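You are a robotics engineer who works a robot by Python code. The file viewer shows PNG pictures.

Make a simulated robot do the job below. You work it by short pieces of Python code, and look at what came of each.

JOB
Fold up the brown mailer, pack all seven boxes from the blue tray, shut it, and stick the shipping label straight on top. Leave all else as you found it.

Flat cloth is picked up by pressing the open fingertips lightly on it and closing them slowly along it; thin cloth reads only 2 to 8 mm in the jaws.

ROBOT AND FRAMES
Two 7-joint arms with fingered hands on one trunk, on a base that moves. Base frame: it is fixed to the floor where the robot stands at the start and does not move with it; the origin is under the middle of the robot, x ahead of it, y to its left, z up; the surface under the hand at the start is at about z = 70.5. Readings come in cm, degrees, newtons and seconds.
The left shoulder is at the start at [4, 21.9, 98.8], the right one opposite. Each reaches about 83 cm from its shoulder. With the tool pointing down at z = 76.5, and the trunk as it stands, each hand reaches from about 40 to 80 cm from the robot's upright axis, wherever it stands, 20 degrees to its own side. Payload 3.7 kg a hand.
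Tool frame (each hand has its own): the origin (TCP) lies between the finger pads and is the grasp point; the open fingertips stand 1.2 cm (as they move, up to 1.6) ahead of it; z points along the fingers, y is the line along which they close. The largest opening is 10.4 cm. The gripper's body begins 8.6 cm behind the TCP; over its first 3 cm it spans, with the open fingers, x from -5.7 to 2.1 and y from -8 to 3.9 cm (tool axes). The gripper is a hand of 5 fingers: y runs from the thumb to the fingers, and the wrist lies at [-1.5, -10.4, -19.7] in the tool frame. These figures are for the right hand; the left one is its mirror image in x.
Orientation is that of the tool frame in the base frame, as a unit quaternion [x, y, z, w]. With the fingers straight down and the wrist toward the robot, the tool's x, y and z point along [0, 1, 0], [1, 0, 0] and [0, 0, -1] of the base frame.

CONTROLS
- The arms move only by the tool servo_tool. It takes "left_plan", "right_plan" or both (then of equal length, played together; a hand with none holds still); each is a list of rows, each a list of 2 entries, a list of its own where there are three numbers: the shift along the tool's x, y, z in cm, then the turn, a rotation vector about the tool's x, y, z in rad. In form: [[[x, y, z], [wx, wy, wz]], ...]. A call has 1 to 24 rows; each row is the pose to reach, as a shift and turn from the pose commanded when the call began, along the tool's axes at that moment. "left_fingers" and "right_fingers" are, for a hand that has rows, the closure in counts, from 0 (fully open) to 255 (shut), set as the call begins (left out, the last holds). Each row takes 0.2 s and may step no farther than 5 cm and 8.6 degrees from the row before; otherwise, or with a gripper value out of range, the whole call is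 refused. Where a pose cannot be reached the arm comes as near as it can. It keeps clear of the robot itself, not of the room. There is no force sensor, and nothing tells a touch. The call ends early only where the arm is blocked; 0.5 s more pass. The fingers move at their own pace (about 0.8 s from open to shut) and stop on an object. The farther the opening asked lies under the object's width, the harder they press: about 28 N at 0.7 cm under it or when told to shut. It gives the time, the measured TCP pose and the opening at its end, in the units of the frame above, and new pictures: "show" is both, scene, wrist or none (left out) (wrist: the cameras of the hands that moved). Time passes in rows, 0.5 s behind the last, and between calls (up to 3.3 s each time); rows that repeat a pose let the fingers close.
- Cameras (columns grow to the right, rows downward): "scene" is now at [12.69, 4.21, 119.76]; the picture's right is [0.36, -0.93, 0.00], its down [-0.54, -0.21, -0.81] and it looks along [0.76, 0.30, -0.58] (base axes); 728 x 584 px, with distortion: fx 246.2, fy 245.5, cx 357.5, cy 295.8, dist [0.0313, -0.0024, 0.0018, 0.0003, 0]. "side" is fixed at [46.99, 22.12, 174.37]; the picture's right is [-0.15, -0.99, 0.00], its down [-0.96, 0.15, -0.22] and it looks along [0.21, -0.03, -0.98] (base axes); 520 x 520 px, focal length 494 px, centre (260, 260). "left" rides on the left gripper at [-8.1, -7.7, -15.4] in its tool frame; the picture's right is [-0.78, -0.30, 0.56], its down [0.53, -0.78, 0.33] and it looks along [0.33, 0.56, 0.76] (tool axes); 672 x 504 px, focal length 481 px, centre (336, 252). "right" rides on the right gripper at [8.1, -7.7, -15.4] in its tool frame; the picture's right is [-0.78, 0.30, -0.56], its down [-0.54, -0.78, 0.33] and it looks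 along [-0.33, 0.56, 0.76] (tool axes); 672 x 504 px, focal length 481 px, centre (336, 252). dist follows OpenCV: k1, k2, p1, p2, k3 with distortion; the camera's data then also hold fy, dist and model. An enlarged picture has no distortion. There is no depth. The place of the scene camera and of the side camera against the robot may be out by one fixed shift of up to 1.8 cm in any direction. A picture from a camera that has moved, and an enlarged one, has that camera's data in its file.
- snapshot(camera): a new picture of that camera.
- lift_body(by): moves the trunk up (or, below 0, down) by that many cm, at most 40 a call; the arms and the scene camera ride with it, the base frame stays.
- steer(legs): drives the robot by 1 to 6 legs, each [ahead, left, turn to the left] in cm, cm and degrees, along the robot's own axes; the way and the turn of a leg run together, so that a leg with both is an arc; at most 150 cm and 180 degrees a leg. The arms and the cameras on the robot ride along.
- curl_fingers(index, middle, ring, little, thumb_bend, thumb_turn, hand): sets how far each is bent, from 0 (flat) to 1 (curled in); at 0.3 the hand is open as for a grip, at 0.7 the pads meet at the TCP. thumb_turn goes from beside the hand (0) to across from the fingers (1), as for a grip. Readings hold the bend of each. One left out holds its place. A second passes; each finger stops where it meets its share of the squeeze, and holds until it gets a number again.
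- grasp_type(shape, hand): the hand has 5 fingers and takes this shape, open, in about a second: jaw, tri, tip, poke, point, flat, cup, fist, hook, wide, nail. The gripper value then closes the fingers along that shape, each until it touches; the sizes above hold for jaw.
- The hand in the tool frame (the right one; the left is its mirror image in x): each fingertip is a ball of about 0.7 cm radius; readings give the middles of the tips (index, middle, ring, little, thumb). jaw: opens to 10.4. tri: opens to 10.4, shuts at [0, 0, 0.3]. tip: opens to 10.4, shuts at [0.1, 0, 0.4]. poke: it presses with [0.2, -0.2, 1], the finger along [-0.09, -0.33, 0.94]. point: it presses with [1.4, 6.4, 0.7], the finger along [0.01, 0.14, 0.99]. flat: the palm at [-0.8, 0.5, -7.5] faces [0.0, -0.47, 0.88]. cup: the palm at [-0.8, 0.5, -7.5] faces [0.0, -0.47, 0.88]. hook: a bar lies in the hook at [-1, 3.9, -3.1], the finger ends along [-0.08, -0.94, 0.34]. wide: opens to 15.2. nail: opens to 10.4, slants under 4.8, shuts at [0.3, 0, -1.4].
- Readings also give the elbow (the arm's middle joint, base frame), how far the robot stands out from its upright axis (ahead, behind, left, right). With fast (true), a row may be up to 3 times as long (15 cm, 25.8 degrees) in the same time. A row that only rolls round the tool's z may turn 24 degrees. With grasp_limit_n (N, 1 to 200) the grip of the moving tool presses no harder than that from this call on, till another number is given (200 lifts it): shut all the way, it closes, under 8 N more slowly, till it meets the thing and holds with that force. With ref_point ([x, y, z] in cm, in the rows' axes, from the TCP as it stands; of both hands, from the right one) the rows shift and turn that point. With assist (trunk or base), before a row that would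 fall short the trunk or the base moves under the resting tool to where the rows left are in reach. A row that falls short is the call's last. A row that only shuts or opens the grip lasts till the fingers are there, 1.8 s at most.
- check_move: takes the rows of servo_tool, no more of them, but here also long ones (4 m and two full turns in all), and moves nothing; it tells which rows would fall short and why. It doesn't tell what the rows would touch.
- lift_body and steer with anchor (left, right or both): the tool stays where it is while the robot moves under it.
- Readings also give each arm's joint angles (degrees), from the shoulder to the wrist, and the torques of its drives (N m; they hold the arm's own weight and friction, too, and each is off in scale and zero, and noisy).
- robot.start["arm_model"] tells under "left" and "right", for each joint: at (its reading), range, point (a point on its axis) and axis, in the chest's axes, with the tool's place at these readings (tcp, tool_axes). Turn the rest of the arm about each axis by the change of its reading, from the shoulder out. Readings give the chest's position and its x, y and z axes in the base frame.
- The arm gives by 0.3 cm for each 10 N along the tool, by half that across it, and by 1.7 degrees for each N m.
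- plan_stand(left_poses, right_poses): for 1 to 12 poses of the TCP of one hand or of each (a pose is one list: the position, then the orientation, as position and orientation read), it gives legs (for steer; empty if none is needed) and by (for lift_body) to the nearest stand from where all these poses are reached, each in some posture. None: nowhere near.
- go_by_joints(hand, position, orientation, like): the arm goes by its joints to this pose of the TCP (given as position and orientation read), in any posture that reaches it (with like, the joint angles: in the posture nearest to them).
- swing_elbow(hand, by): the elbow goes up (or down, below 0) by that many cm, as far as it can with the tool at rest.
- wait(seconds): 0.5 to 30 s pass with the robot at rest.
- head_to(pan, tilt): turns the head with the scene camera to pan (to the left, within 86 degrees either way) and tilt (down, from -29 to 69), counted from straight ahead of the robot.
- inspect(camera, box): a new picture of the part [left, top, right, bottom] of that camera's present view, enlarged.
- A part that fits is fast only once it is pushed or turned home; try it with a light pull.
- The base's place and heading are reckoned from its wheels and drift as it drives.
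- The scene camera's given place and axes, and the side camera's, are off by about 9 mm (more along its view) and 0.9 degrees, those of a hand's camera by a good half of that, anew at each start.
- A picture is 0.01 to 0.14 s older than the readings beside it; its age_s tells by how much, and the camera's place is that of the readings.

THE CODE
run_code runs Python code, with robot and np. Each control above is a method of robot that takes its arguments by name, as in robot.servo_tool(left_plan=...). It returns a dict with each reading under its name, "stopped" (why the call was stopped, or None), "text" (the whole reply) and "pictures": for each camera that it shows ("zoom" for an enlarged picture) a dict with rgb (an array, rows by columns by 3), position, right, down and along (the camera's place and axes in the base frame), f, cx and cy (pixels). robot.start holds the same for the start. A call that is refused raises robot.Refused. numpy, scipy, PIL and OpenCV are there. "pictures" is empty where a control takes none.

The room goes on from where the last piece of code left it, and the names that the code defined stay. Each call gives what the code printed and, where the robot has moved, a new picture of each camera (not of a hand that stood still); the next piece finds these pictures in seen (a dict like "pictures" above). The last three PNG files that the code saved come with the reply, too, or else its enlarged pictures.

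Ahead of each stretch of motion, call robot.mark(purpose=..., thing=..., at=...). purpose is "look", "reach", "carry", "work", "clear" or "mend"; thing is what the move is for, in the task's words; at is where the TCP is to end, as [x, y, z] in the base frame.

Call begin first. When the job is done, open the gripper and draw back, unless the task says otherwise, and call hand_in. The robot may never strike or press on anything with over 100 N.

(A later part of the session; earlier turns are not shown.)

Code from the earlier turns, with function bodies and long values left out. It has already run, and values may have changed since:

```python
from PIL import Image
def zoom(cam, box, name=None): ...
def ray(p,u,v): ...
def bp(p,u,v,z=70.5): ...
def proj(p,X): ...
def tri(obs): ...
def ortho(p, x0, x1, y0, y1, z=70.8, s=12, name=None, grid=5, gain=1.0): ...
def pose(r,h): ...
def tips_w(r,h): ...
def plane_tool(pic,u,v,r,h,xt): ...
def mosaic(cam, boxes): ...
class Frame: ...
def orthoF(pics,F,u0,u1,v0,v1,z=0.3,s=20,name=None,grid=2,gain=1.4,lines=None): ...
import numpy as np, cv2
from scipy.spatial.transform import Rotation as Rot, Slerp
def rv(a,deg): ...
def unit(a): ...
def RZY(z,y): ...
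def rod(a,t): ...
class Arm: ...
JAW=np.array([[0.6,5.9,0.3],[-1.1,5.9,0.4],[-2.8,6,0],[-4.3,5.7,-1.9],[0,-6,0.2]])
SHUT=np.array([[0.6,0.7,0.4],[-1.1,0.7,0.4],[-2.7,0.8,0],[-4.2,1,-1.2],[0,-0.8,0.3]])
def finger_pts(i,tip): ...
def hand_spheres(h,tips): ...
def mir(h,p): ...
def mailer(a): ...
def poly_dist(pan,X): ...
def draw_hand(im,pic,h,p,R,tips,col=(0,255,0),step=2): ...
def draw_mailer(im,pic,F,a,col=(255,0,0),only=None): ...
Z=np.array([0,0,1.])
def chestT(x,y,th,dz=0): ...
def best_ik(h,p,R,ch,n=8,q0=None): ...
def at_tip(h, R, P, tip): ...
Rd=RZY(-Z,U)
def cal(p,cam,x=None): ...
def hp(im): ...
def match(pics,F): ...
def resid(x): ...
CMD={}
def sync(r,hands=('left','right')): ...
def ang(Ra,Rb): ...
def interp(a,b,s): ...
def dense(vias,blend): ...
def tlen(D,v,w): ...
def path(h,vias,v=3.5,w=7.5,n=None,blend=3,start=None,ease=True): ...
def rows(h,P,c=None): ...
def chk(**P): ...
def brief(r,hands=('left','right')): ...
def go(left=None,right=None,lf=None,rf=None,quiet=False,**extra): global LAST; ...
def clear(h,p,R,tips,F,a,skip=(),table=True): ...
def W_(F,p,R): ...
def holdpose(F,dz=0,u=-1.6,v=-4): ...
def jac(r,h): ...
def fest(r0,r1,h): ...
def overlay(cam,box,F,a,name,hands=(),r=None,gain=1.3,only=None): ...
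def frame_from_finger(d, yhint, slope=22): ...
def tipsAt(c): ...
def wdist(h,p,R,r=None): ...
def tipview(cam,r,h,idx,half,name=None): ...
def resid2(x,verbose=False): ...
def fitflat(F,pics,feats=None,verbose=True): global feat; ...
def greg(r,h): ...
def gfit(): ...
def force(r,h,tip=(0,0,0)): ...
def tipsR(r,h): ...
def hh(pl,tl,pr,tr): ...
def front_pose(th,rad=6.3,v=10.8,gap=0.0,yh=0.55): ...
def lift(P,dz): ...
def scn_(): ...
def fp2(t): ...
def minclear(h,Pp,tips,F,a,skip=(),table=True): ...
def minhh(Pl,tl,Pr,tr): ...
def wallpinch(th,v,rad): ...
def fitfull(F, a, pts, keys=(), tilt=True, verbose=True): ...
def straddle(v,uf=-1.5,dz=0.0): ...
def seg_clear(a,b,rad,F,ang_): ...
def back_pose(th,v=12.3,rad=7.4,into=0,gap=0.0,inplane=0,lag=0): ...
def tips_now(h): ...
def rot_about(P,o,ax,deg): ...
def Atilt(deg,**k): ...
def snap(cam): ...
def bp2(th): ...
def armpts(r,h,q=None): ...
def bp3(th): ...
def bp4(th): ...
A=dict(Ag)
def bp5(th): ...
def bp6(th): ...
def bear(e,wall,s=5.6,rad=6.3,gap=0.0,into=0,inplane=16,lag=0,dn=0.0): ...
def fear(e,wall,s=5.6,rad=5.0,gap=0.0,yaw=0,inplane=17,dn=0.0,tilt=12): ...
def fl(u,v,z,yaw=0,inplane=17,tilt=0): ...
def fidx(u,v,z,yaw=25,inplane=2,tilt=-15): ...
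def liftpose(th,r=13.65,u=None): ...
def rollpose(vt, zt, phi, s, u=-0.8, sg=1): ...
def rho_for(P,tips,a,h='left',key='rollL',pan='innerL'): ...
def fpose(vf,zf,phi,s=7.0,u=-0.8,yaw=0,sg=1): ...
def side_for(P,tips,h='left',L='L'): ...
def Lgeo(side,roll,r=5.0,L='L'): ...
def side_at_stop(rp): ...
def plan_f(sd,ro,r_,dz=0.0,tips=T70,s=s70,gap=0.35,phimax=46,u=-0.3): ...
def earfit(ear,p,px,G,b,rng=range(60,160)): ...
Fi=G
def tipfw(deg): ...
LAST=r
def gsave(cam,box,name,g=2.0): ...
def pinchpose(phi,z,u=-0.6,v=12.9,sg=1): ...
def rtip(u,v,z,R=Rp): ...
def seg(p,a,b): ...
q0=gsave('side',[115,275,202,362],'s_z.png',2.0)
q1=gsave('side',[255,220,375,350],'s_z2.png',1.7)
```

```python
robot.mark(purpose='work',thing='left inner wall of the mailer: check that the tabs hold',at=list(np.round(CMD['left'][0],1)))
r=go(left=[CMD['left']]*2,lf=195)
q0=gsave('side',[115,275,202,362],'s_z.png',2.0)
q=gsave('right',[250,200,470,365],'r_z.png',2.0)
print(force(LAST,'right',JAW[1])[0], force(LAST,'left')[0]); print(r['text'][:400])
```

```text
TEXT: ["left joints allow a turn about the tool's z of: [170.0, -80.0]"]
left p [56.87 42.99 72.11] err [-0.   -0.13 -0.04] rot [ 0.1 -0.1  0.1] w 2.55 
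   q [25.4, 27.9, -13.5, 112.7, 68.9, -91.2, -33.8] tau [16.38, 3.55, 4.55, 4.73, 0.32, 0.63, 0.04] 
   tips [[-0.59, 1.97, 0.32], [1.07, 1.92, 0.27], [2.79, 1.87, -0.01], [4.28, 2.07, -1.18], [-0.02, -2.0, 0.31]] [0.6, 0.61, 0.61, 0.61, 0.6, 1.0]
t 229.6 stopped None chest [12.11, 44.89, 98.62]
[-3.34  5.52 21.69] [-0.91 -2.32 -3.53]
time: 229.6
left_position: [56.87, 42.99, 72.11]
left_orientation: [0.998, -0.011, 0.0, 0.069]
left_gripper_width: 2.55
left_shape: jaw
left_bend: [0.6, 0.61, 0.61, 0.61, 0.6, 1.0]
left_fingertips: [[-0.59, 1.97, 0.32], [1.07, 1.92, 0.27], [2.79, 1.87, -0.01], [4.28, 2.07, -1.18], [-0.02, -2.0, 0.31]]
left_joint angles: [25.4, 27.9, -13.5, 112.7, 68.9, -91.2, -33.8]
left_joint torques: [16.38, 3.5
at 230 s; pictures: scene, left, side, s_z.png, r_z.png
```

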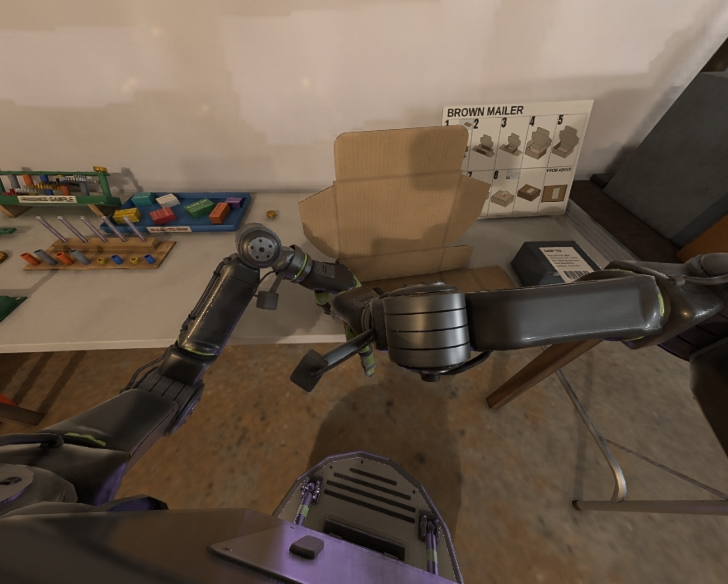

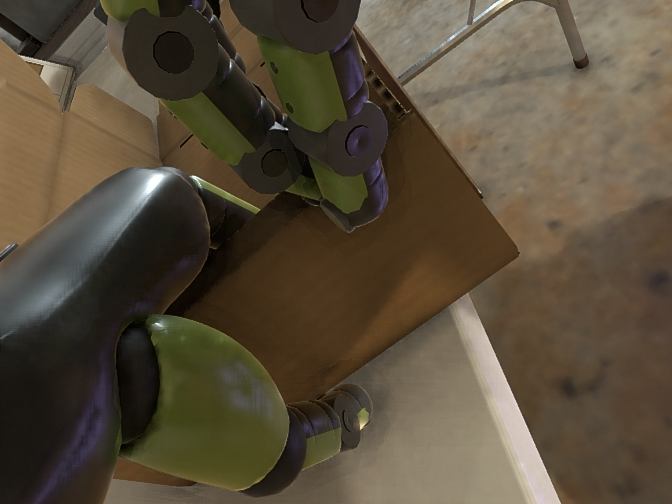

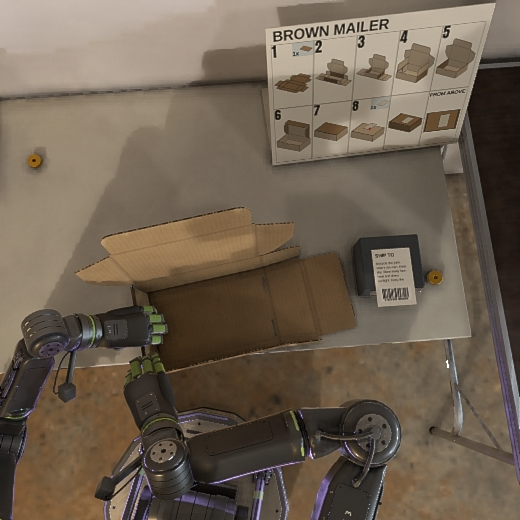

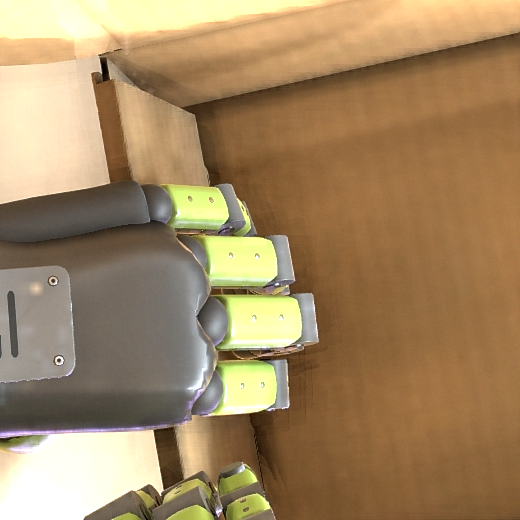

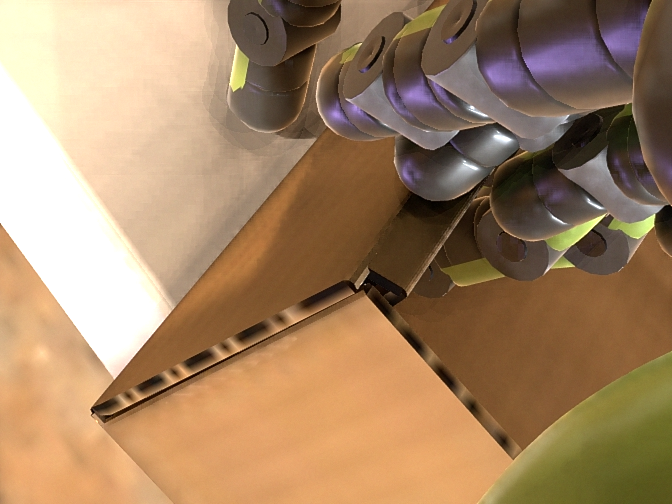

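```python
q0=gsave('side',[328,250,368,290],'t1.png',1.7)
q1=gsave('side',[250,270,290,310],'t2.png',1.7)
q2=gsave('scene',[470,250,540,305],'t3.png',2.0)
M=mailer({})
for k,m in M.items():
    print(k, np.round(m['P'],2).tolist())
```

```text
base [[-8.65, -13.35, 0.13], [-8.65, 13.35, 0.13], [8.65, 13.35, 0.13], [8.65, -13.35, 0.13]]
front [[-8.65, -13.05, 0.13], [-8.65, 13.05, 0.13], [-16.4, 13.05, 0.13], [-16.4, -13.05, 0.13]]
back [[8.65, -13.05, 0.13], [8.65, 13.05, 0.13], [16.55, 13.05, 0.13], [16.55, -13.05, 0.13]]
lid [[16.55, -12.25, 0.13], [16.55, 12.25, 0.13], [33.65, 12.25, 0.13], [33.65, -12.25, 0.13]]
tuck [[33.65, -11.8, 0.13], [33.65, 11.8, 0.13], [38.8, 11.8, 0.13], [40.3, 11.2, 0.13], [40.9, 9.7, 0.13], [40.9, -9.7, 0.13], [40.3, -11.2, 0.13], [38.8, -11.8, 0.13]]
earFL [[-8.95, 13.05, 0.13], [-8.95, 21.25, 0.13], [-14.8, 21.25, 0.13], [-16.05, 18.6, 0.13], [-16.35, 13.05, 0.13]]
earBL [[8.95, 13.05, 0.13], [8.95, 21.25, 0.13], [14.8, 21.25, 0.13], [16.05, 18.6, 0.13], [16.35, 13.05, 0.13]]
sideL [[-8.75, 13.35, 0.13], [8.75, 13.35, 0.13], [8.75, 21.25, 0.13], [-8.75, 21.25, 0.13]]
stripL [[-8.5, 21.25, 0.13], [8.5, 21.25, 0.13], [8.5, 21.85, 0.13], [-8.5, 21.85, 0.13]]
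innerL [[-8.5, 21.85, 0.13], [8.5, 21.85, 0.13], [8.15, 29.45, 0.13], [-8.15, 29.45, 0.13]]
wingL [[16.8, 12.25, 0.13], [17.3, 14.0, 0.13], [18.8, 15.8, 0.13], [21.3, 17.6, 0.13], [24.2, 19.2, 0.13], [30.5, 19.2, 0.13], [33.0, 12.25, 0.13]]
earFR [[-8.95, -13.05, 0.13], [-8.95, -21.25, 0.13], [-14.8, -21.25, 0.13], [-16.05, -18.6, 0.13], [-16.35, -13.05, 0.13]]
earBR [[8.95, -13.05, 0.13], [8.95, -21.25, 0.13], [14.8, -21.25, 0.13], [16.05, -18.6, 0.13], [16.35, -13.05, 0.13]]
sideR [[-8.75, -13.35, 0.13], [8.75, -13.35, 0.13], [8.75, -21.25, 0.13], [-8.75, -21.25, 0.13]]
stripR [[-8.5, -21.25, 0.13], [8.5, -21.25, 0.13], [8.5, -21.85, 0.13], [-8.5, -21.85, 0.13]]
innerR [[-8.5, -21.85, 0.13], [8.5, -21.85, 0.13], [8.15, -29.45, 0.13], [-8.15, -29.45, 0.13]]
wingR [[16.8, -12.25, 0.13], [17.3, -14.0, 0.13], [18.8, -15.8, 0.13], [21.3, -17.6, 0.13], [24.2, -19.2, 0.13], [30.5, -19.2, 0.13], [33.0, -12.25, 0.13]]
at 233 s; pictures: t1.png, t2.png, t3.png
```

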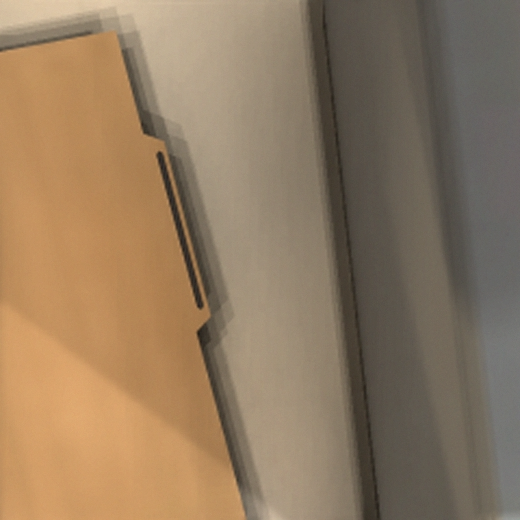

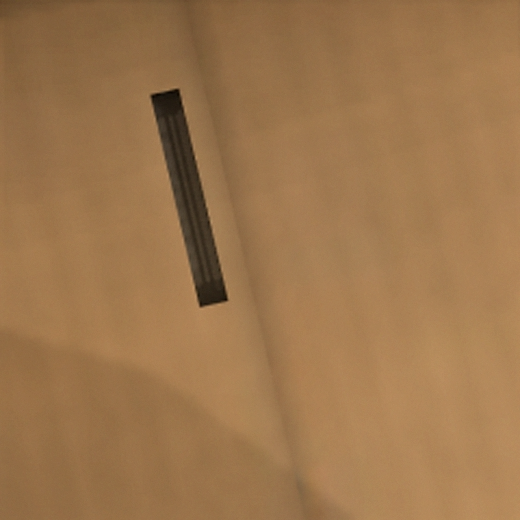

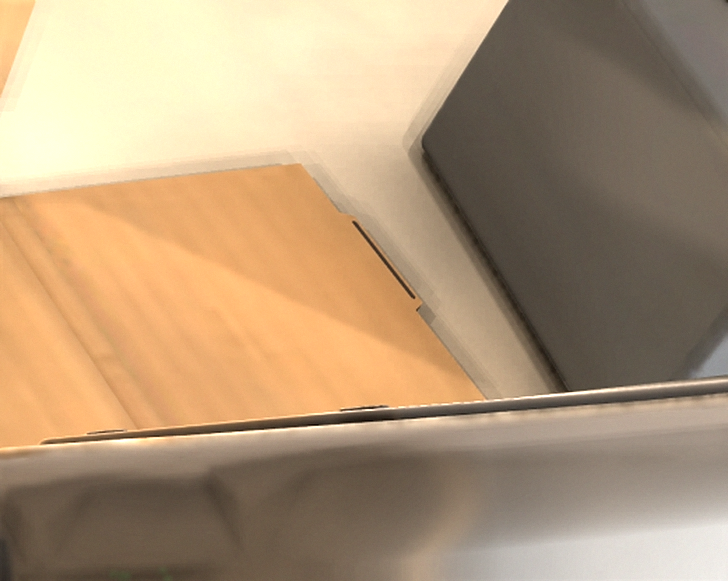

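```python
def zsave(cam,box,name,lo=None,hi=None,crop=None,scale=1):
    q=cal(zoom(cam,box),cam); im=q['rgb'].astype(float)
    if crop: im=im[crop[1]:crop[3],crop[0]:crop[2]]
    lo=np.percentile(im,0.5) if lo is None else lo; hi=np.percentile(im,99.5) if hi is None else hi
    im=np.clip((im-lo)/(hi-lo)*255,0,255).astype(np.uint8)
    if scale!=1: im=cv2.resize(im,None,fx=scale,fy=scale,interpolation=cv2.INTER_CUBIC)
    Image.fromarray(im).save(name); return q
q=zsave('side',[258,275,278,295],'t1.png',0,70)
q=zsave('side',[266,314,286,334],'t2.png',0,60)
q=zsave('left',[150,110,262,194],'t3.png')
```

```text
at 236 s; pictures: t1.png, t2.png, t3.png
```

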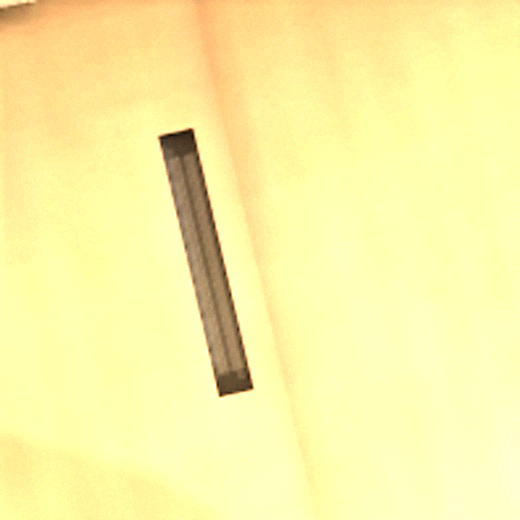

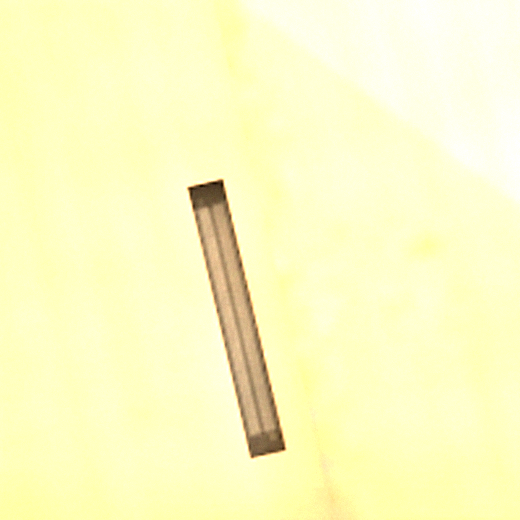

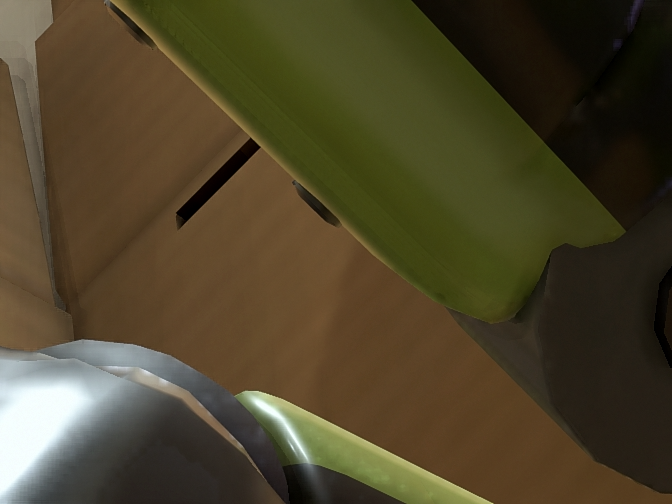

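```python
qr=zsave('right',[335,225,447,309],'r_z.png',0,110)
tw=tips_w(LAST,'right'); print('tips',tw.round(2)); print('Fi',Fi.l(tw).round(2))
im=np.array(Image.open('r_z.png'))
for t in tw[:3]:
    u,v=proj(qr,t)[0]; cv2.circle(im,(int(u),int(v)),int(0.7*qr['f']/((t-qr['position'])@qr['along'])),(0,255,0),1,cv2.LINE_AA)
u,v=proj(qr,tw[1]-[0,0,0.7])[0]; cv2.drawMarker(im,(int(u),int(v)),(255,0,0),cv2.MARKER_CROSS,14,1)
Image.fromarray(im).save('r_z.png')
ql=zsave('left',[290,60,458,260],'l_z.png',0,130)
im=np.array(Image.open('l_z.png'))
for t in tw[:3]:
    u,v=proj(ql,t)[0]; cv2.circle(im,(int(u),int(v)),int(0.7*ql['f']/((t-ql['position'])@ql['along'])),(0,255,0),1,cv2.LINE_AA)
Image.fromarray(im).save('l_z.png')
print(qr['position'],ql['position'])
```

```text
tips [[50.76 44.74 79.21]
 [51.48 43.32 79.15]
 [52.07 41.81 79.53]
 [52.32 40.16 81.48]
 [40.18 39.92 78.75]]
Fi [[ -6.75  14.43   8.71]
 [ -6.    13.02   8.65]
 [ -5.37  11.53   9.03]
 [ -5.08   9.88  10.98]
 [-17.22   9.36   8.25]]
[34.41 46.72 94.53] [48.83 53.1  86.11]
at 238 s; pictures: r_z.png, l_z.png
```

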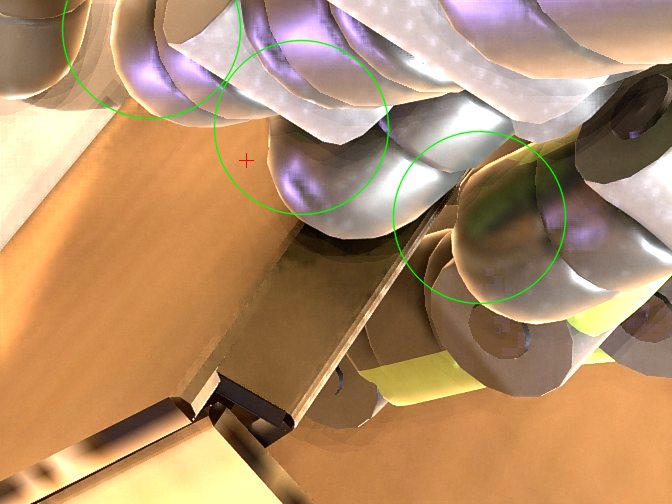

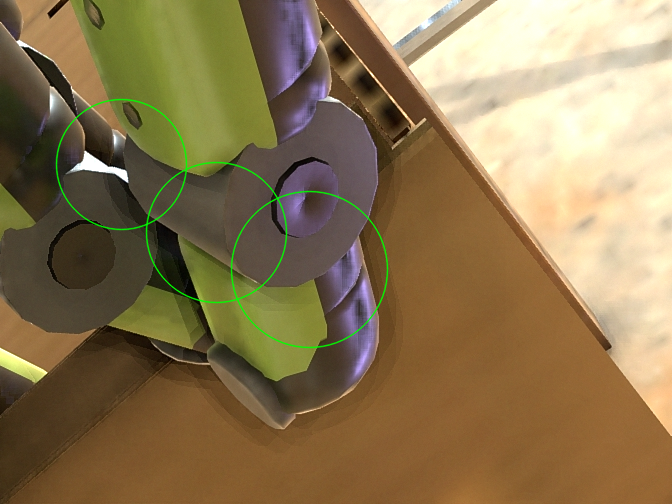

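```python
off=np.array([54,20])
for nm,px,z in [('inner edge near',(288,418),8.33),('inner edge far',(462,172),8.33),('outer edge near',(218,372),8.13),('outer edge far',(303,225),8.13)]:
    P=bp(qr,px[0]-off[0],px[1]-off[1],70.5+z); print(nm,P.round(2),Fi.l(P).round(2))
qa=zsave('side',[240,240,370,370],'t1.png',0,200)
qb=zsave('side',[110,270,240,400],'t2.png',0,200)
print(CMD['right'][0].round(2), Fi.l(CMD['right'][0]+CMD['right'][1]@JAW[1]).round(2))
p,R=pose(LAST,'right'); print(np.degrees(Rot.from_matrix(R@CMD['right'][1].T).as_rotvec()).round(1), (p-CMD['right'][0]).round(2))
```

```text
inner edge near [49.33 42.21 78.83] [-8.12 11.86  8.33]
inner edge far [52.69 42.44 78.83] [-4.77 12.17  8.33]
outer edge near [49.25 42.81 78.63] [-8.22 12.46  8.13]
outer edge far [50.99 43.09 78.63] [-6.48 12.78  8.13]
[45.6  41.59 78.3 ] [-5.95 12.35  7.4 ]
[ 1.  -3.   1.1] [-0.01  0.51  0.91]
at 241 s; pictures: t1.png, t2.png
```

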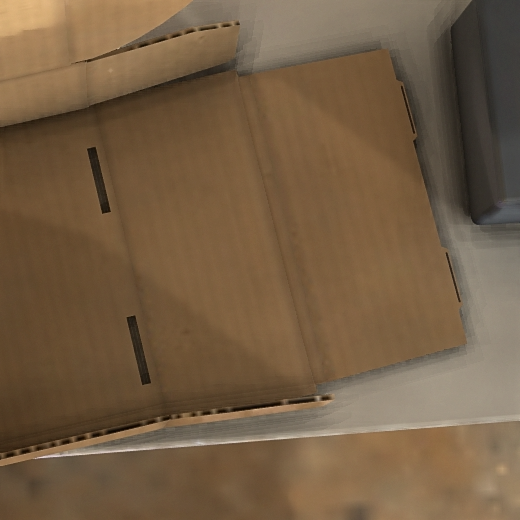

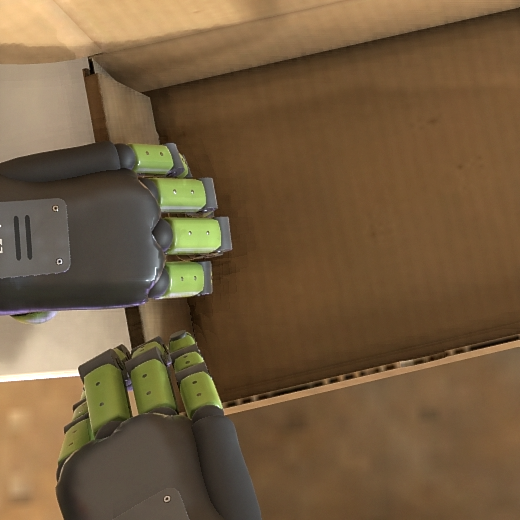

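```python
A.update(sideL=90,rollL=178,earFL=90,earBL=90,front=89,back=85,sideR=0.5)
pts=[(qa,'base',(6.4,-12.72),(91.5,148)),(qa,'base',(2.9,-12.72),(107,212)),(qa,'base',(-2.9,-12.72),(131,316)),(qa,'base',(-6.4,-12.72),(147,383)),
     (qa,'innerR',(8.15,-29.45),(386,48)),(qa,'innerR',(-8.15,-29.45),(466,345))]
G,b=fitfull(Fi,A,pts,(),tilt=False)
Fi_old=Fi; Fj=G
for P in [[49.33,42.21,78.83],[52.69,42.44,78.83],[49.25,42.81,78.63],[50.99,43.09,78.63]]: print(Fj.l(P).round(2))
print('right tips',Fj.l(tips_w(LAST,'right')).round(2)); print('left tips',Fj.l(tips_w(LAST,'left')).round(2))
overlay('side',[60,190,380,430],Fj,A,'s_z.png')
```

```text
{'x': 58.6, 'y': 29.71, 'th': 3.69} res [0.04 0.05 0.07 0.02 0.08 0.06]
[-8.44 13.07  8.33]
[-5.08 13.08  8.33]
[-8.49 13.67  8.13]
[-6.73 13.84  8.13]
right tips [[ -6.86  15.51   8.71]
 [ -6.23  14.04   8.65]
 [ -5.74  12.5    9.03]
 [ -5.59  10.83  10.98]
 [-17.72  11.37   8.25]]
left tips [[-1.63 11.43  1.56]
 [ 0.03 11.34  1.61]
 [ 1.75 11.28  1.88]
 [ 3.23 11.11  3.07]
 [-0.72 15.3   1.03]]
at 243 s; pictures: s_z.png
```

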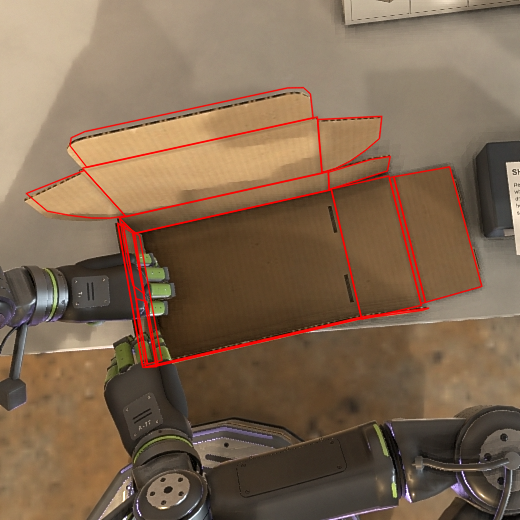

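```python
o=Fj.w([0,0.3,0]); Fi=Frame(o[0],o[1],Fj.th); print(Fi.o,Fi.th)
PL=pose(LAST,'left')
for yaw in [20.4,15,10,4]:
    R=rv(Z,yaw)@Rd
    for u in [-6.2,-5.6]:
        P=rtip(u,12.7,8.8,R)
        print(yaw,u,hh(PL,SHUT,P,JAW),round(wdist('right',*P),1),{k:v for k,v in clear('right',*P,JAW,Fi,A).items() if v[0]<1.2})
print(hh(PL,SHUT,pose(LAST,'right'),JAW))
print(chk(right=path('right',[rtip(-5.9,12.7,9.5,rv(Z,10)@Rd)])))
```

```text
[58.58 30.01 70.5 ] 3.689542337797685
20.4 -6.2 (1.9, 'palm', 'ring') 31.1 {'stripL': (-0.07, 'middle'), 'innerL': (-0.07, 'middle'), 'sideL': (0.18, 'middle'), 'earFL': (0.29, 'middle')}
20.4 -5.6 (1.3, 'palm', 'ring') 31.7 {'stripL': (-0.07, 'middle'), 'innerL': (-0.07, 'middle'), 'sideL': (0.18, 'middle'), 'earFL': (0.31, 'middle')}
15 -6.2 (1.9, 'palm', 'middleM') 31.3 {'stripL': (-0.07, 'middle'), 'innerL': (-0.07, 'middle'), 'sideL': (0.18, 'middle'), 'earFL': (0.29, 'middle')}
15 -5.6 (1.3, 'palm', 'middleM') 31.9 {'stripL': (-0.07, 'middle'), 'innerL': (-0.07, 'middle'), 'sideL': (0.18, 'middle'), 'earFL': (0.31, 'middle')}
10 -6.2 (1.9, 'palm', 'middleM') 31.7 {'stripL': (-0.07, 'middle'), 'innerL': (-0.07, 'middle'), 'sideL': (0.18, 'middle'), 'earFL': (0.29, 'middle')}
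10 -5.6 (1.3, 'palm', 'middleM') 32.3 {'stripL': (-0.07, 'middle'), 'innerL': (-0.07, 'middle'), 'sideL': (0.18, 'middle'), 'earFL': (0.31, 'middle')}
4 -6.2 (1.9, 'palm', 'middleM') 32.4 {'stripL': (-0.07, 'middle'), 'innerL': (-0.07, 'middle'), 'sideL': (0.18, 'middle'), 'earFL': (0.29, 'middle')}
4 -5.6 (1.3, 'palm', 'middleM') 32.9 {'stripL': (-0.07, 'middle'), 'innerL': (-0.07, 'middle'), 'sideL': (0.18, 'middle'), 'earFL': (0.31, 'middle')}
(1.8, 'palm', 'ring')
every row is in reach
right fingertips at the last pose, as now bent (base frame): [[51.4, 43.9, 80.0], [51.8, 42.3, 79.9], [52.1, 40.7, 80.3], [52.1, 39.1, 82.2], [40.0, 41.3, 80.1]]
{'stopped': None, 'text': 'every row is in reach\nright fingertips at the last pose, as now bent (base frame): [[51.4, 43.9, 80.0], [51.8, 42.3, 79.9], [52.1, 40.7, 80.3], [52.1, 39.1, 82.2], [40.0, 41.3, 80.1]]', 'every row is in reach': '', 'right fingertips at the last pose, as now bent (base frame)': [[51.4, 43.9, 80.0], [51.8, 42.3, 79.9], [52.1, 40.7, 80.3], [52.1, 39.1, 82.2], [40.0, 41.3, 80.1]], 'pictures': {}}
at 245 s; pictures: scene, side
```

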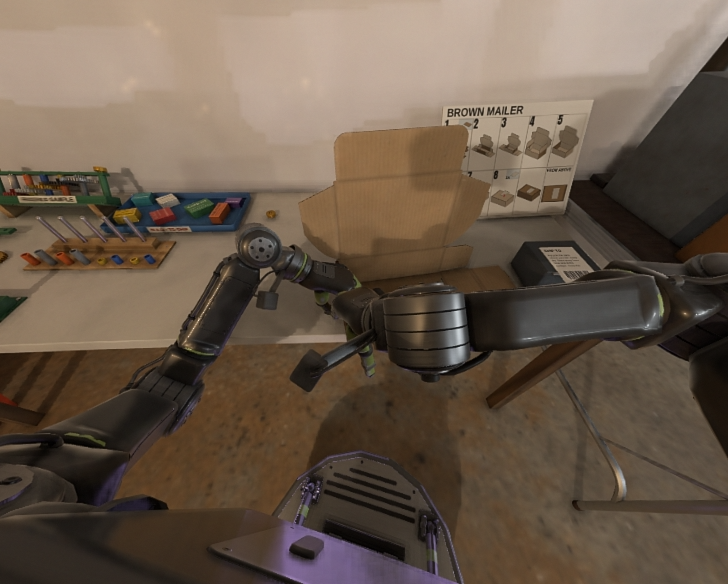

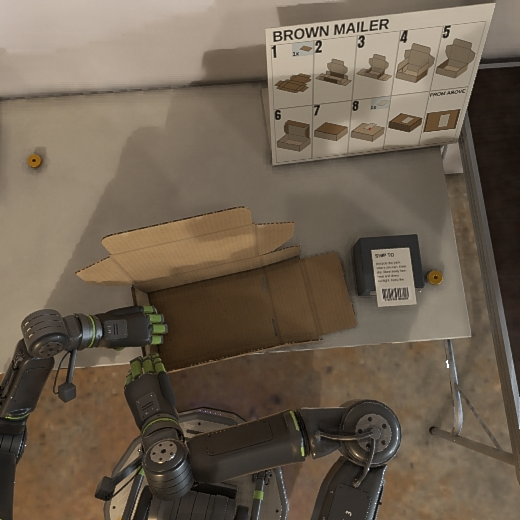

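```python
Rq=rv(Z,5)@Rd
P1=rtip(-5.8,13.2,9.5,rv(Z,15)@Rd); P2=rtip(-5.7,12.68,9.25,Rq)
robot.mark(purpose='work',thing='left inner wall of the mailer: press it out and set the fingertip on its top',at=list(np.round(P2[0],1)))
Pr=[CMD['right']]*2+path('right',[P1,P2],v=1.5,w=6,blend=0.5)
print(len(Pr))
r=go(left=[CMD['left']]*len(Pr),right=Pr,lf=255)
print('right tips',Fi.l(tips_w(LAST,'right')).round(2)); print('left tips',Fi.l(tips_w(LAST,'left')).round(2))
print(force(LAST,'right',JAW[1])[0], force(LAST,'left')[0])
qr=zsave('right',[335,225,447,309],'r_z.png',0,110)
q0=gsave('side',[115,275,202,362],'s_z.png',2.0)
```

```text
7
TEXT: ["left joints allow a turn about the tool's z of: [170.0, -70.0]", "right joints allow a turn about the tool's z of: [330.0, -60.0]"]
left p [56.7  43.14 72.25] err [-0.17  0.02  0.1 ] rot [ 0.1  0.  -0.2] w 1.17 
   q [25.2, 28.0, -13.3, 113.1, 69.1, -91.3, -33.6] tau [15.31, 4.23, 4.8, 4.94, 0.41, 0.76, 0.06] 
   tips [[-0.53, 1.6, 0.32], [1.08, 1.46, 0.28], [2.64, 1.25, 0.02], [4.32, 1.45, -1.2], [-0.08, -0.46, 0.23]] [0.64, 0.65, 0.67, 0.66, 0.73, 1.0]
right p [45.96 42.88 79.9 ] err [-0.14  0.   -0.25] rot [ 0.1 -0.2 -0.1] w 9.71 
   q [87.1, 5.4, -85.5, 124.0, -127.5, 96.2, -90.0] tau [11.0, -2.36, 6.64, -1.2, -0.85, 0.09, 0.09] 
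   tips [[0.54, 5.77, 0.32], [-1.05, 5.91, 0.39], [-2.67, 5.92, 0.02], [-4.31, 5.65, -1.94], [-0.02, -5.85, 0.14]] [0.3, 0.3, 0.3, 0.31, 0.35, 0.97]
t 248.7 stopped None chest [12.23, 44.96, 98.52]
right tips [[ -6.01  14.32   9.11]
 [ -5.83  12.74   9.03]
 [ -5.79  11.12   9.4 ]
 [ -6.03   9.47  11.36]
 [-17.61  13.51   9.23]]
left tips [[-1.71 11.65  1.65]
 [-0.09 11.65  1.67]
 [ 1.49 11.75  1.9 ]
 [ 3.16 11.57  3.14]
 [-1.07 13.65  1.46]]
[-3.52 -0.56  4.05] [-0.83 -2.03 -3.7 ]
at 249 s; pictures: scene, right, left, side, r_z.png, s_z.png
```

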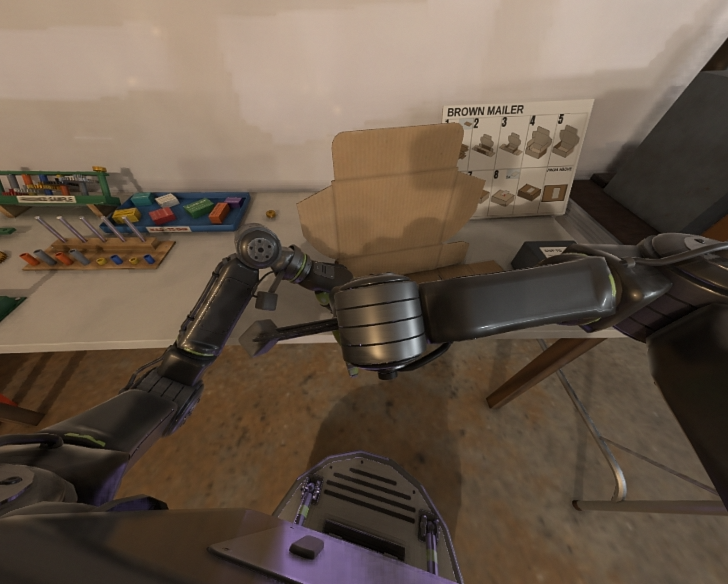

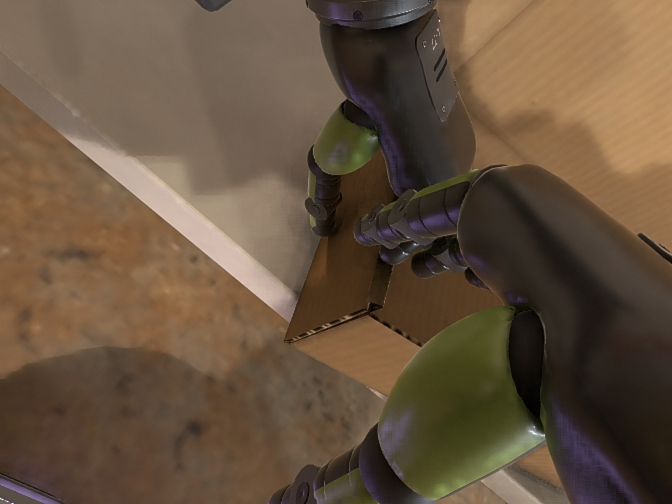

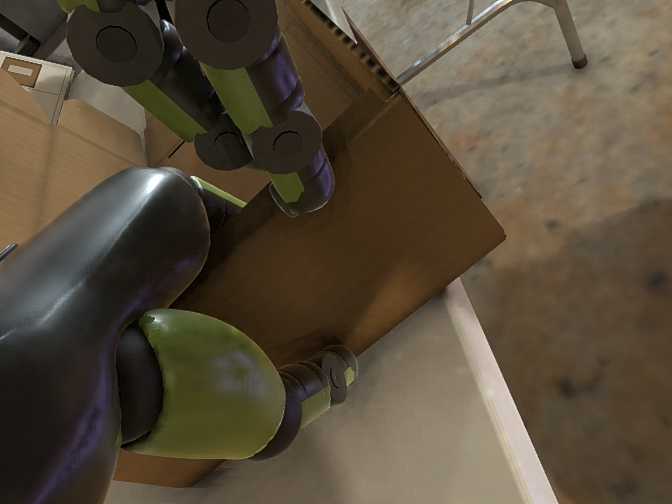

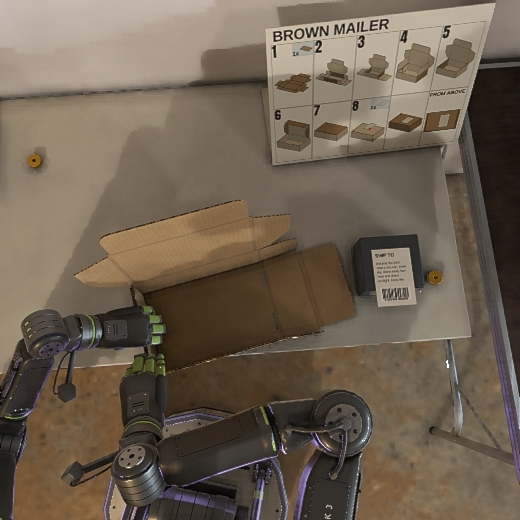

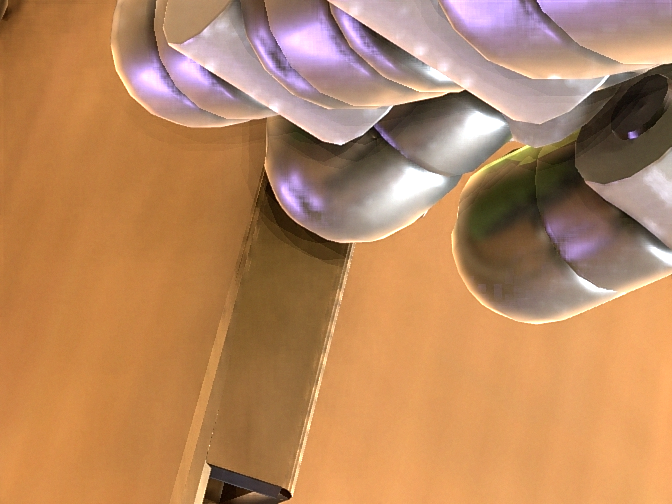

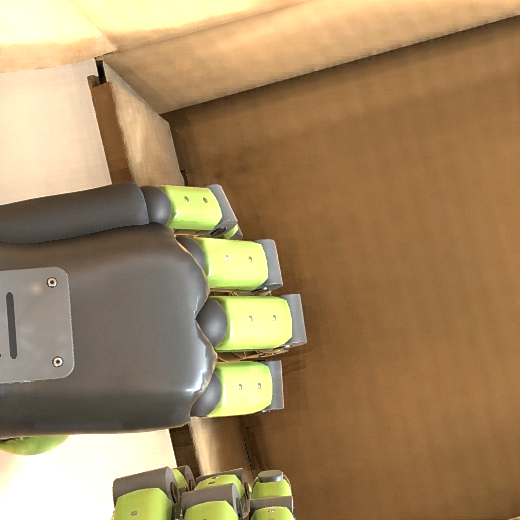

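```python
qa=zsave('side',[240,230,370,360],'t1.png',0,200)
E=[]
for nm,px,z in [('inner edge near',(289,490),8.33),('inner edge far',(351,245),8.33),('outer edge near',(207,462),8.13),('outer edge far',(263,185),8.13)]:
    P=bp(qr,px[0]-off[0],px[1]-off[1],70.5+z); E.append(P); print(nm,P.round(2),Fi.l(P).round(2))
print(tips_w(LAST,'right')[1])
```

```text
inner edge near [49.41 41.53 78.83] [-8.41 12.08  8.33]
inner edge far [51.77 41.84 78.83] [-6.04 12.24  8.33]
outer edge near [49.28 42.18 78.63] [-8.49 12.74  8.13]
outer edge far [51.84 42.7  78.63] [-5.91 13.1   8.13]
[51.94 42.34 79.53]
at 251 s; pictures: t1.png
```

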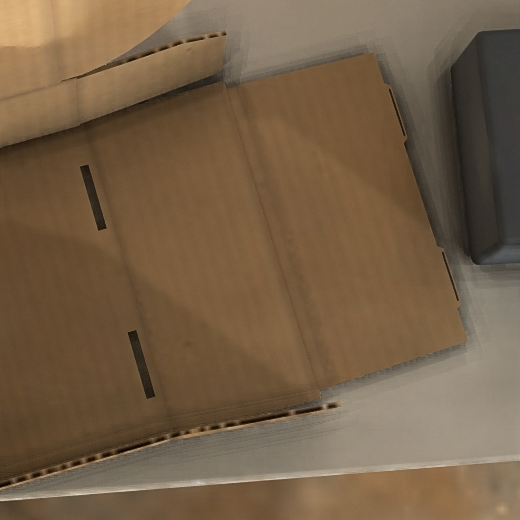

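```python
pts=[(qa,'base',(6.4,-12.72),(84.5,166)),(qa,'base',(2.9,-12.72),(102,229)),(qa,'base',(-2.9,-12.72),(132,331)),(qa,'base',(-6.4,-12.72),(150,397)),
     (qa,'innerR',(8.15,-29.45),(372,53)),(qa,'innerR',(-8.15,-29.45),(466,344))]
Fj,b=fitfull(Fi,A,pts,(),tilt=False)
o=Fj.w([0,0.3,0]); Fi=Frame(o[0],o[1],Fj.th)
print(Fi.l(np.array(E)).round(2)); print('right tips',Fi.l(tips_w(LAST,'right')).round(2)); print('left tips',Fi.l(tips_w(LAST,'left')).round(2))
```

```text
{'x': 59.27, 'y': 29.56, 'th': 6.43} res [0.02 0.06 0.07 0.03 0.08 0.08]
[[-8.46 12.7   8.33]
 [-6.08 12.74  8.33]
 [-8.51 13.36  8.13]
 [-5.92 13.59  8.13]]
right tips [[ -5.95  14.82   9.11]
 [ -5.85  13.23   9.03]
 [ -5.89  11.61   9.4 ]
 [ -6.21   9.97  11.36]
 [-17.58  14.56   9.23]]
left tips [[-1.78 11.95  1.65]
 [-0.17 11.87  1.67]
 [ 1.41 11.89  1.9 ]
 [ 3.07 11.63  3.14]
 [-1.05 13.92  1.46]]
at 251 s; pictures: none, as the robot has not moved
```

```python
P1=rtip(-5.7,12.62,9.5,Rq); P2=rtip(-5.75,12.6,9.0,Rq); P3=rtip(-5.95,12.57,8.0,Rq)
robot.mark(purpose='work',thing='left inner wall of the mailer: press its top down so the tabs drop in',at=list(np.round(P3[0],1)))
Pr=[P1,P2,interp(P2,P3,0.5),P3]
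r=go(right=Pr)
def st():
    print('right tips',Fi.l(tips_w(LAST,'right'))[:3].round(2).tolist()); print('left tips',Fi.l(tips_w(LAST,'left')).round(2).tolist())
    print(force(LAST,'right',JAW[1])[0], force(LAST,'left')[0])
st()
qr=zsave('right',[335,235,447,319],'r_z.png',0,110)
q0=gsave('side',[115,275,202,362],'s_z.png',2.0)
```

```text
TEXT: ["right joints allow a turn about the tool's z of: [330.0, -60.0]"]
right p [45.84 42.36 79.55] err [-0.1   0.1   0.65] rot [ 0.3 -2.3 -0.1] w 9.64 
   q [86.7, 6.6, -87.0, 125.9, -130.5, 95.8, -88.9] tau [5.26, -1.45, 1.57, -2.64, 1.1, 0.19, 0.1] 
   tips [[0.54, 5.77, 0.32], [-1.04, 6.08, 0.29], [-2.67, 5.92, 0.02], [-4.31, 5.65, -1.94], [-0.02, -5.85, 0.14]] [0.3, 0.29, 0.3, 0.31, 0.35, 0.97]
t 252.7 stopped None chest [12.11, 44.94, 98.62]
right tips [[-6.12, 14.32, 8.96], [-5.85, 12.73, 9.0], [-6.07, 11.11, 9.26]]
left tips [[-1.9, 11.96, 1.61], [-0.19, 11.89, 1.63], [1.49, 11.97, 2.01], [3.04, 11.66, 3.1], [-1.08, 13.94, 1.42]]
[-7.67 -0.8  20.05] [ 0.67 -1.24 -5.24]
at 253 s; pictures: scene, right, side, r_z.png, s_z.png
```

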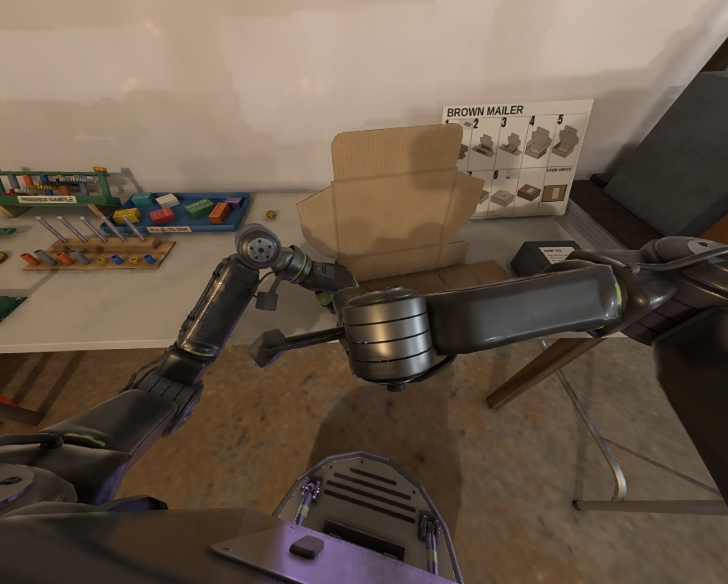

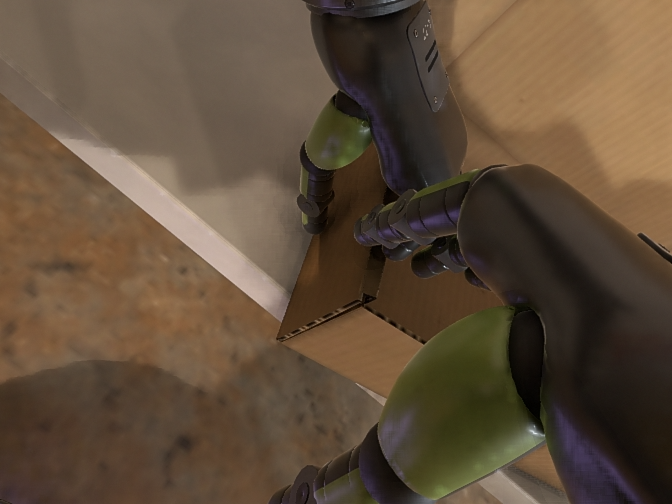

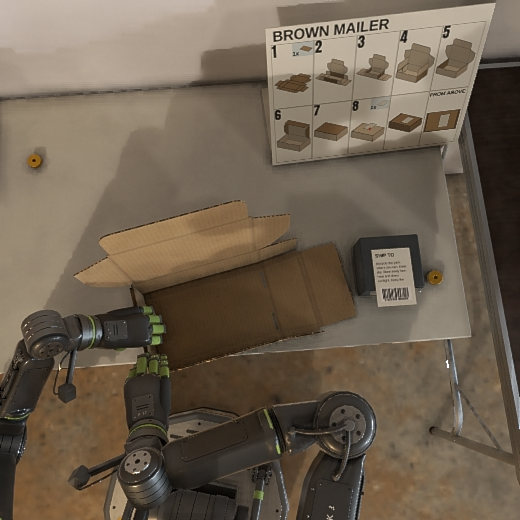

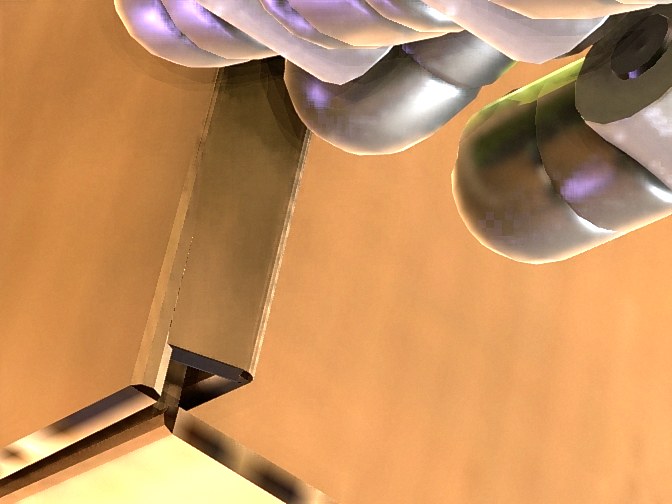

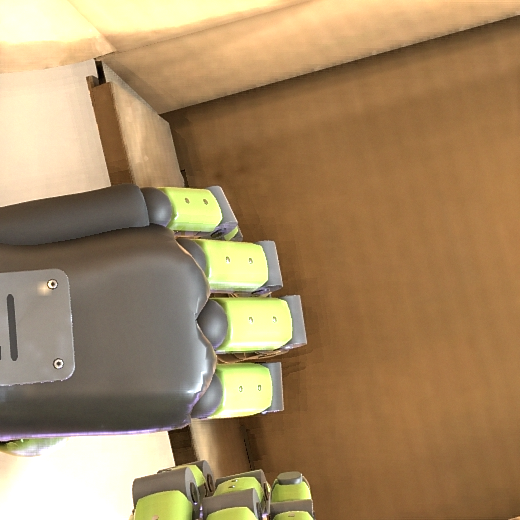

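```python
P4=rtip(-6.4,12.48,7.0,Rq)
r=go(right=[interp(P3,P4,0.5),P4]); st()
qr=zsave('right',[335,235,447,319],'r_z.png',0,110)
q0=gsave('side',[115,275,202,362],'s_z.png',2.0)
```

```text
TEXT: ["right joints allow a turn about the tool's z of: [330.0, -60.0]"]
right p [45.71 42.25 79.22] err [0.2  0.13 1.32] rot [ 0.4 -4.1 -0.2] w 9.68 
   q [86.3, 6.7, -88.5, 127.5, -133.4, 96.2, -87.3] tau [1.62, -0.97, -2.11, -2.59, 3.08, -0.16, 0.1] 
   tips [[0.54, 5.77, 0.32], [-1.13, 6.26, 0.22], [-2.67, 5.92, 0.02], [-4.31, 5.65, -1.94], [-0.05, -6.0, 0.13]] [0.3, 0.28, 0.3, 0.31, 0.35, 0.97]
t 256.2 stopped None chest [12.07, 44.94, 98.62]
right tips [[-6.26, 14.21, 8.82], [-5.83, 12.52, 8.95], [-6.23, 10.99, 9.12]]
left tips [[-1.79, 11.92, 1.55], [-0.17, 11.96, 1.41], [1.6, 11.93, 1.95], [3.15, 11.62, 3.05], [-0.98, 13.9, 1.36]]
[-7.63 -1.63 30.41] [ 1.36 -1.18 -6.99]
at 257 s; pictures: scene, right, side, r_z.png, s_z.png
```

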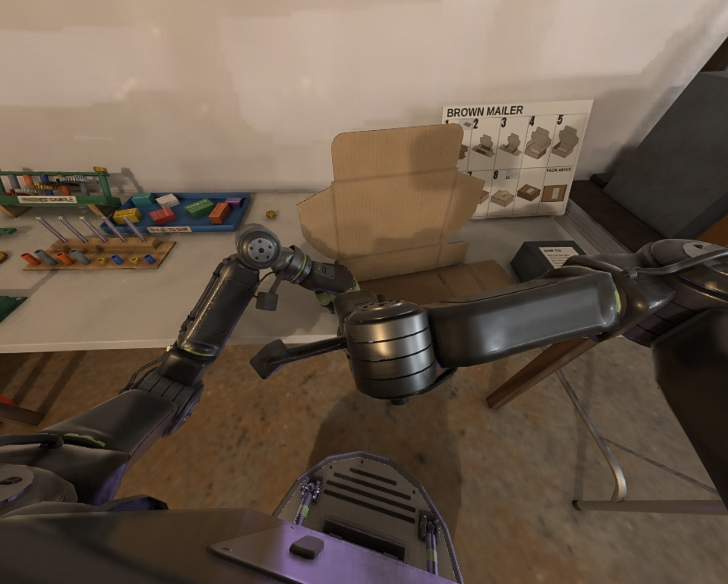

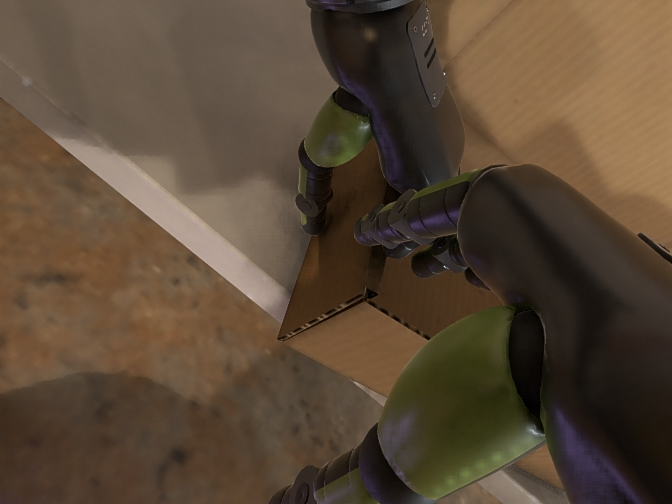

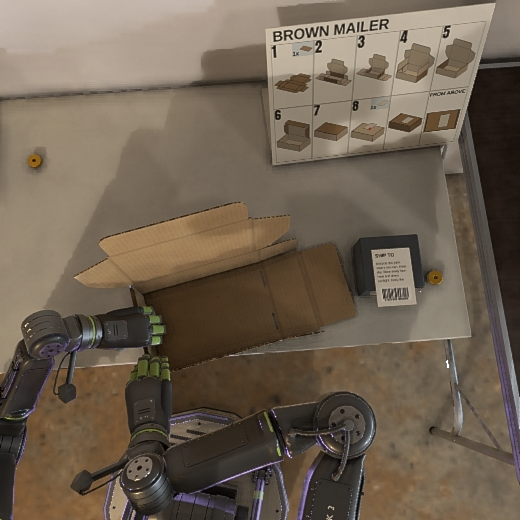

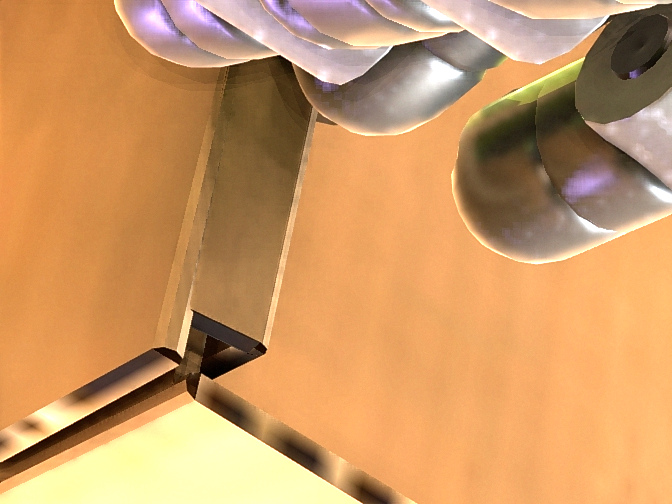

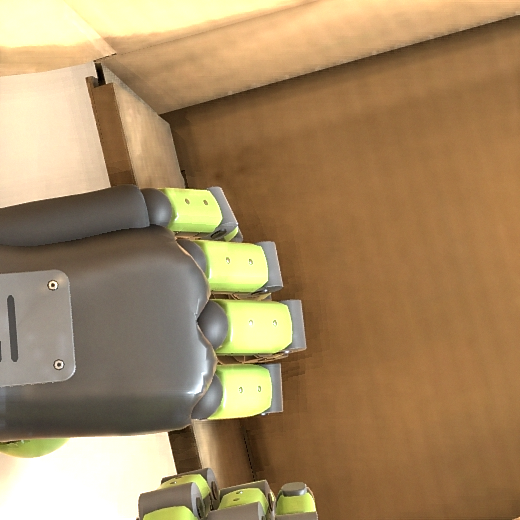

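```python
q=zsave('side',[140,335,170,365],'t1.png',0,70,scale=1.5)
q=zsave('side',[130,285,160,315],'t2.png',0,130,scale=1.5)
qr2=zsave('right',[340,265,420,325],'r_z.png',0,100)
print(LAST['text'][-300:])
```

```text
of: [330.0, -60.0]
trunk travel left (down, up): [-22.1, 25.0]
robot x, y, heading: [11.91, 45.06, -19.6]
stands out: [49.1, 42.9, 43.6, 30.1]
chest position: [12.07, 44.94, 98.62]
chest axes: [[0.9412, -0.3379, 0.0005], [0.3379, 0.9412, -0.0005], [-0.0003, 0.0007, 1.0]]
head pan, tilt: [14.1, 50.1]
at 260 s; pictures: t1.png, t2.png, r_z.png
```

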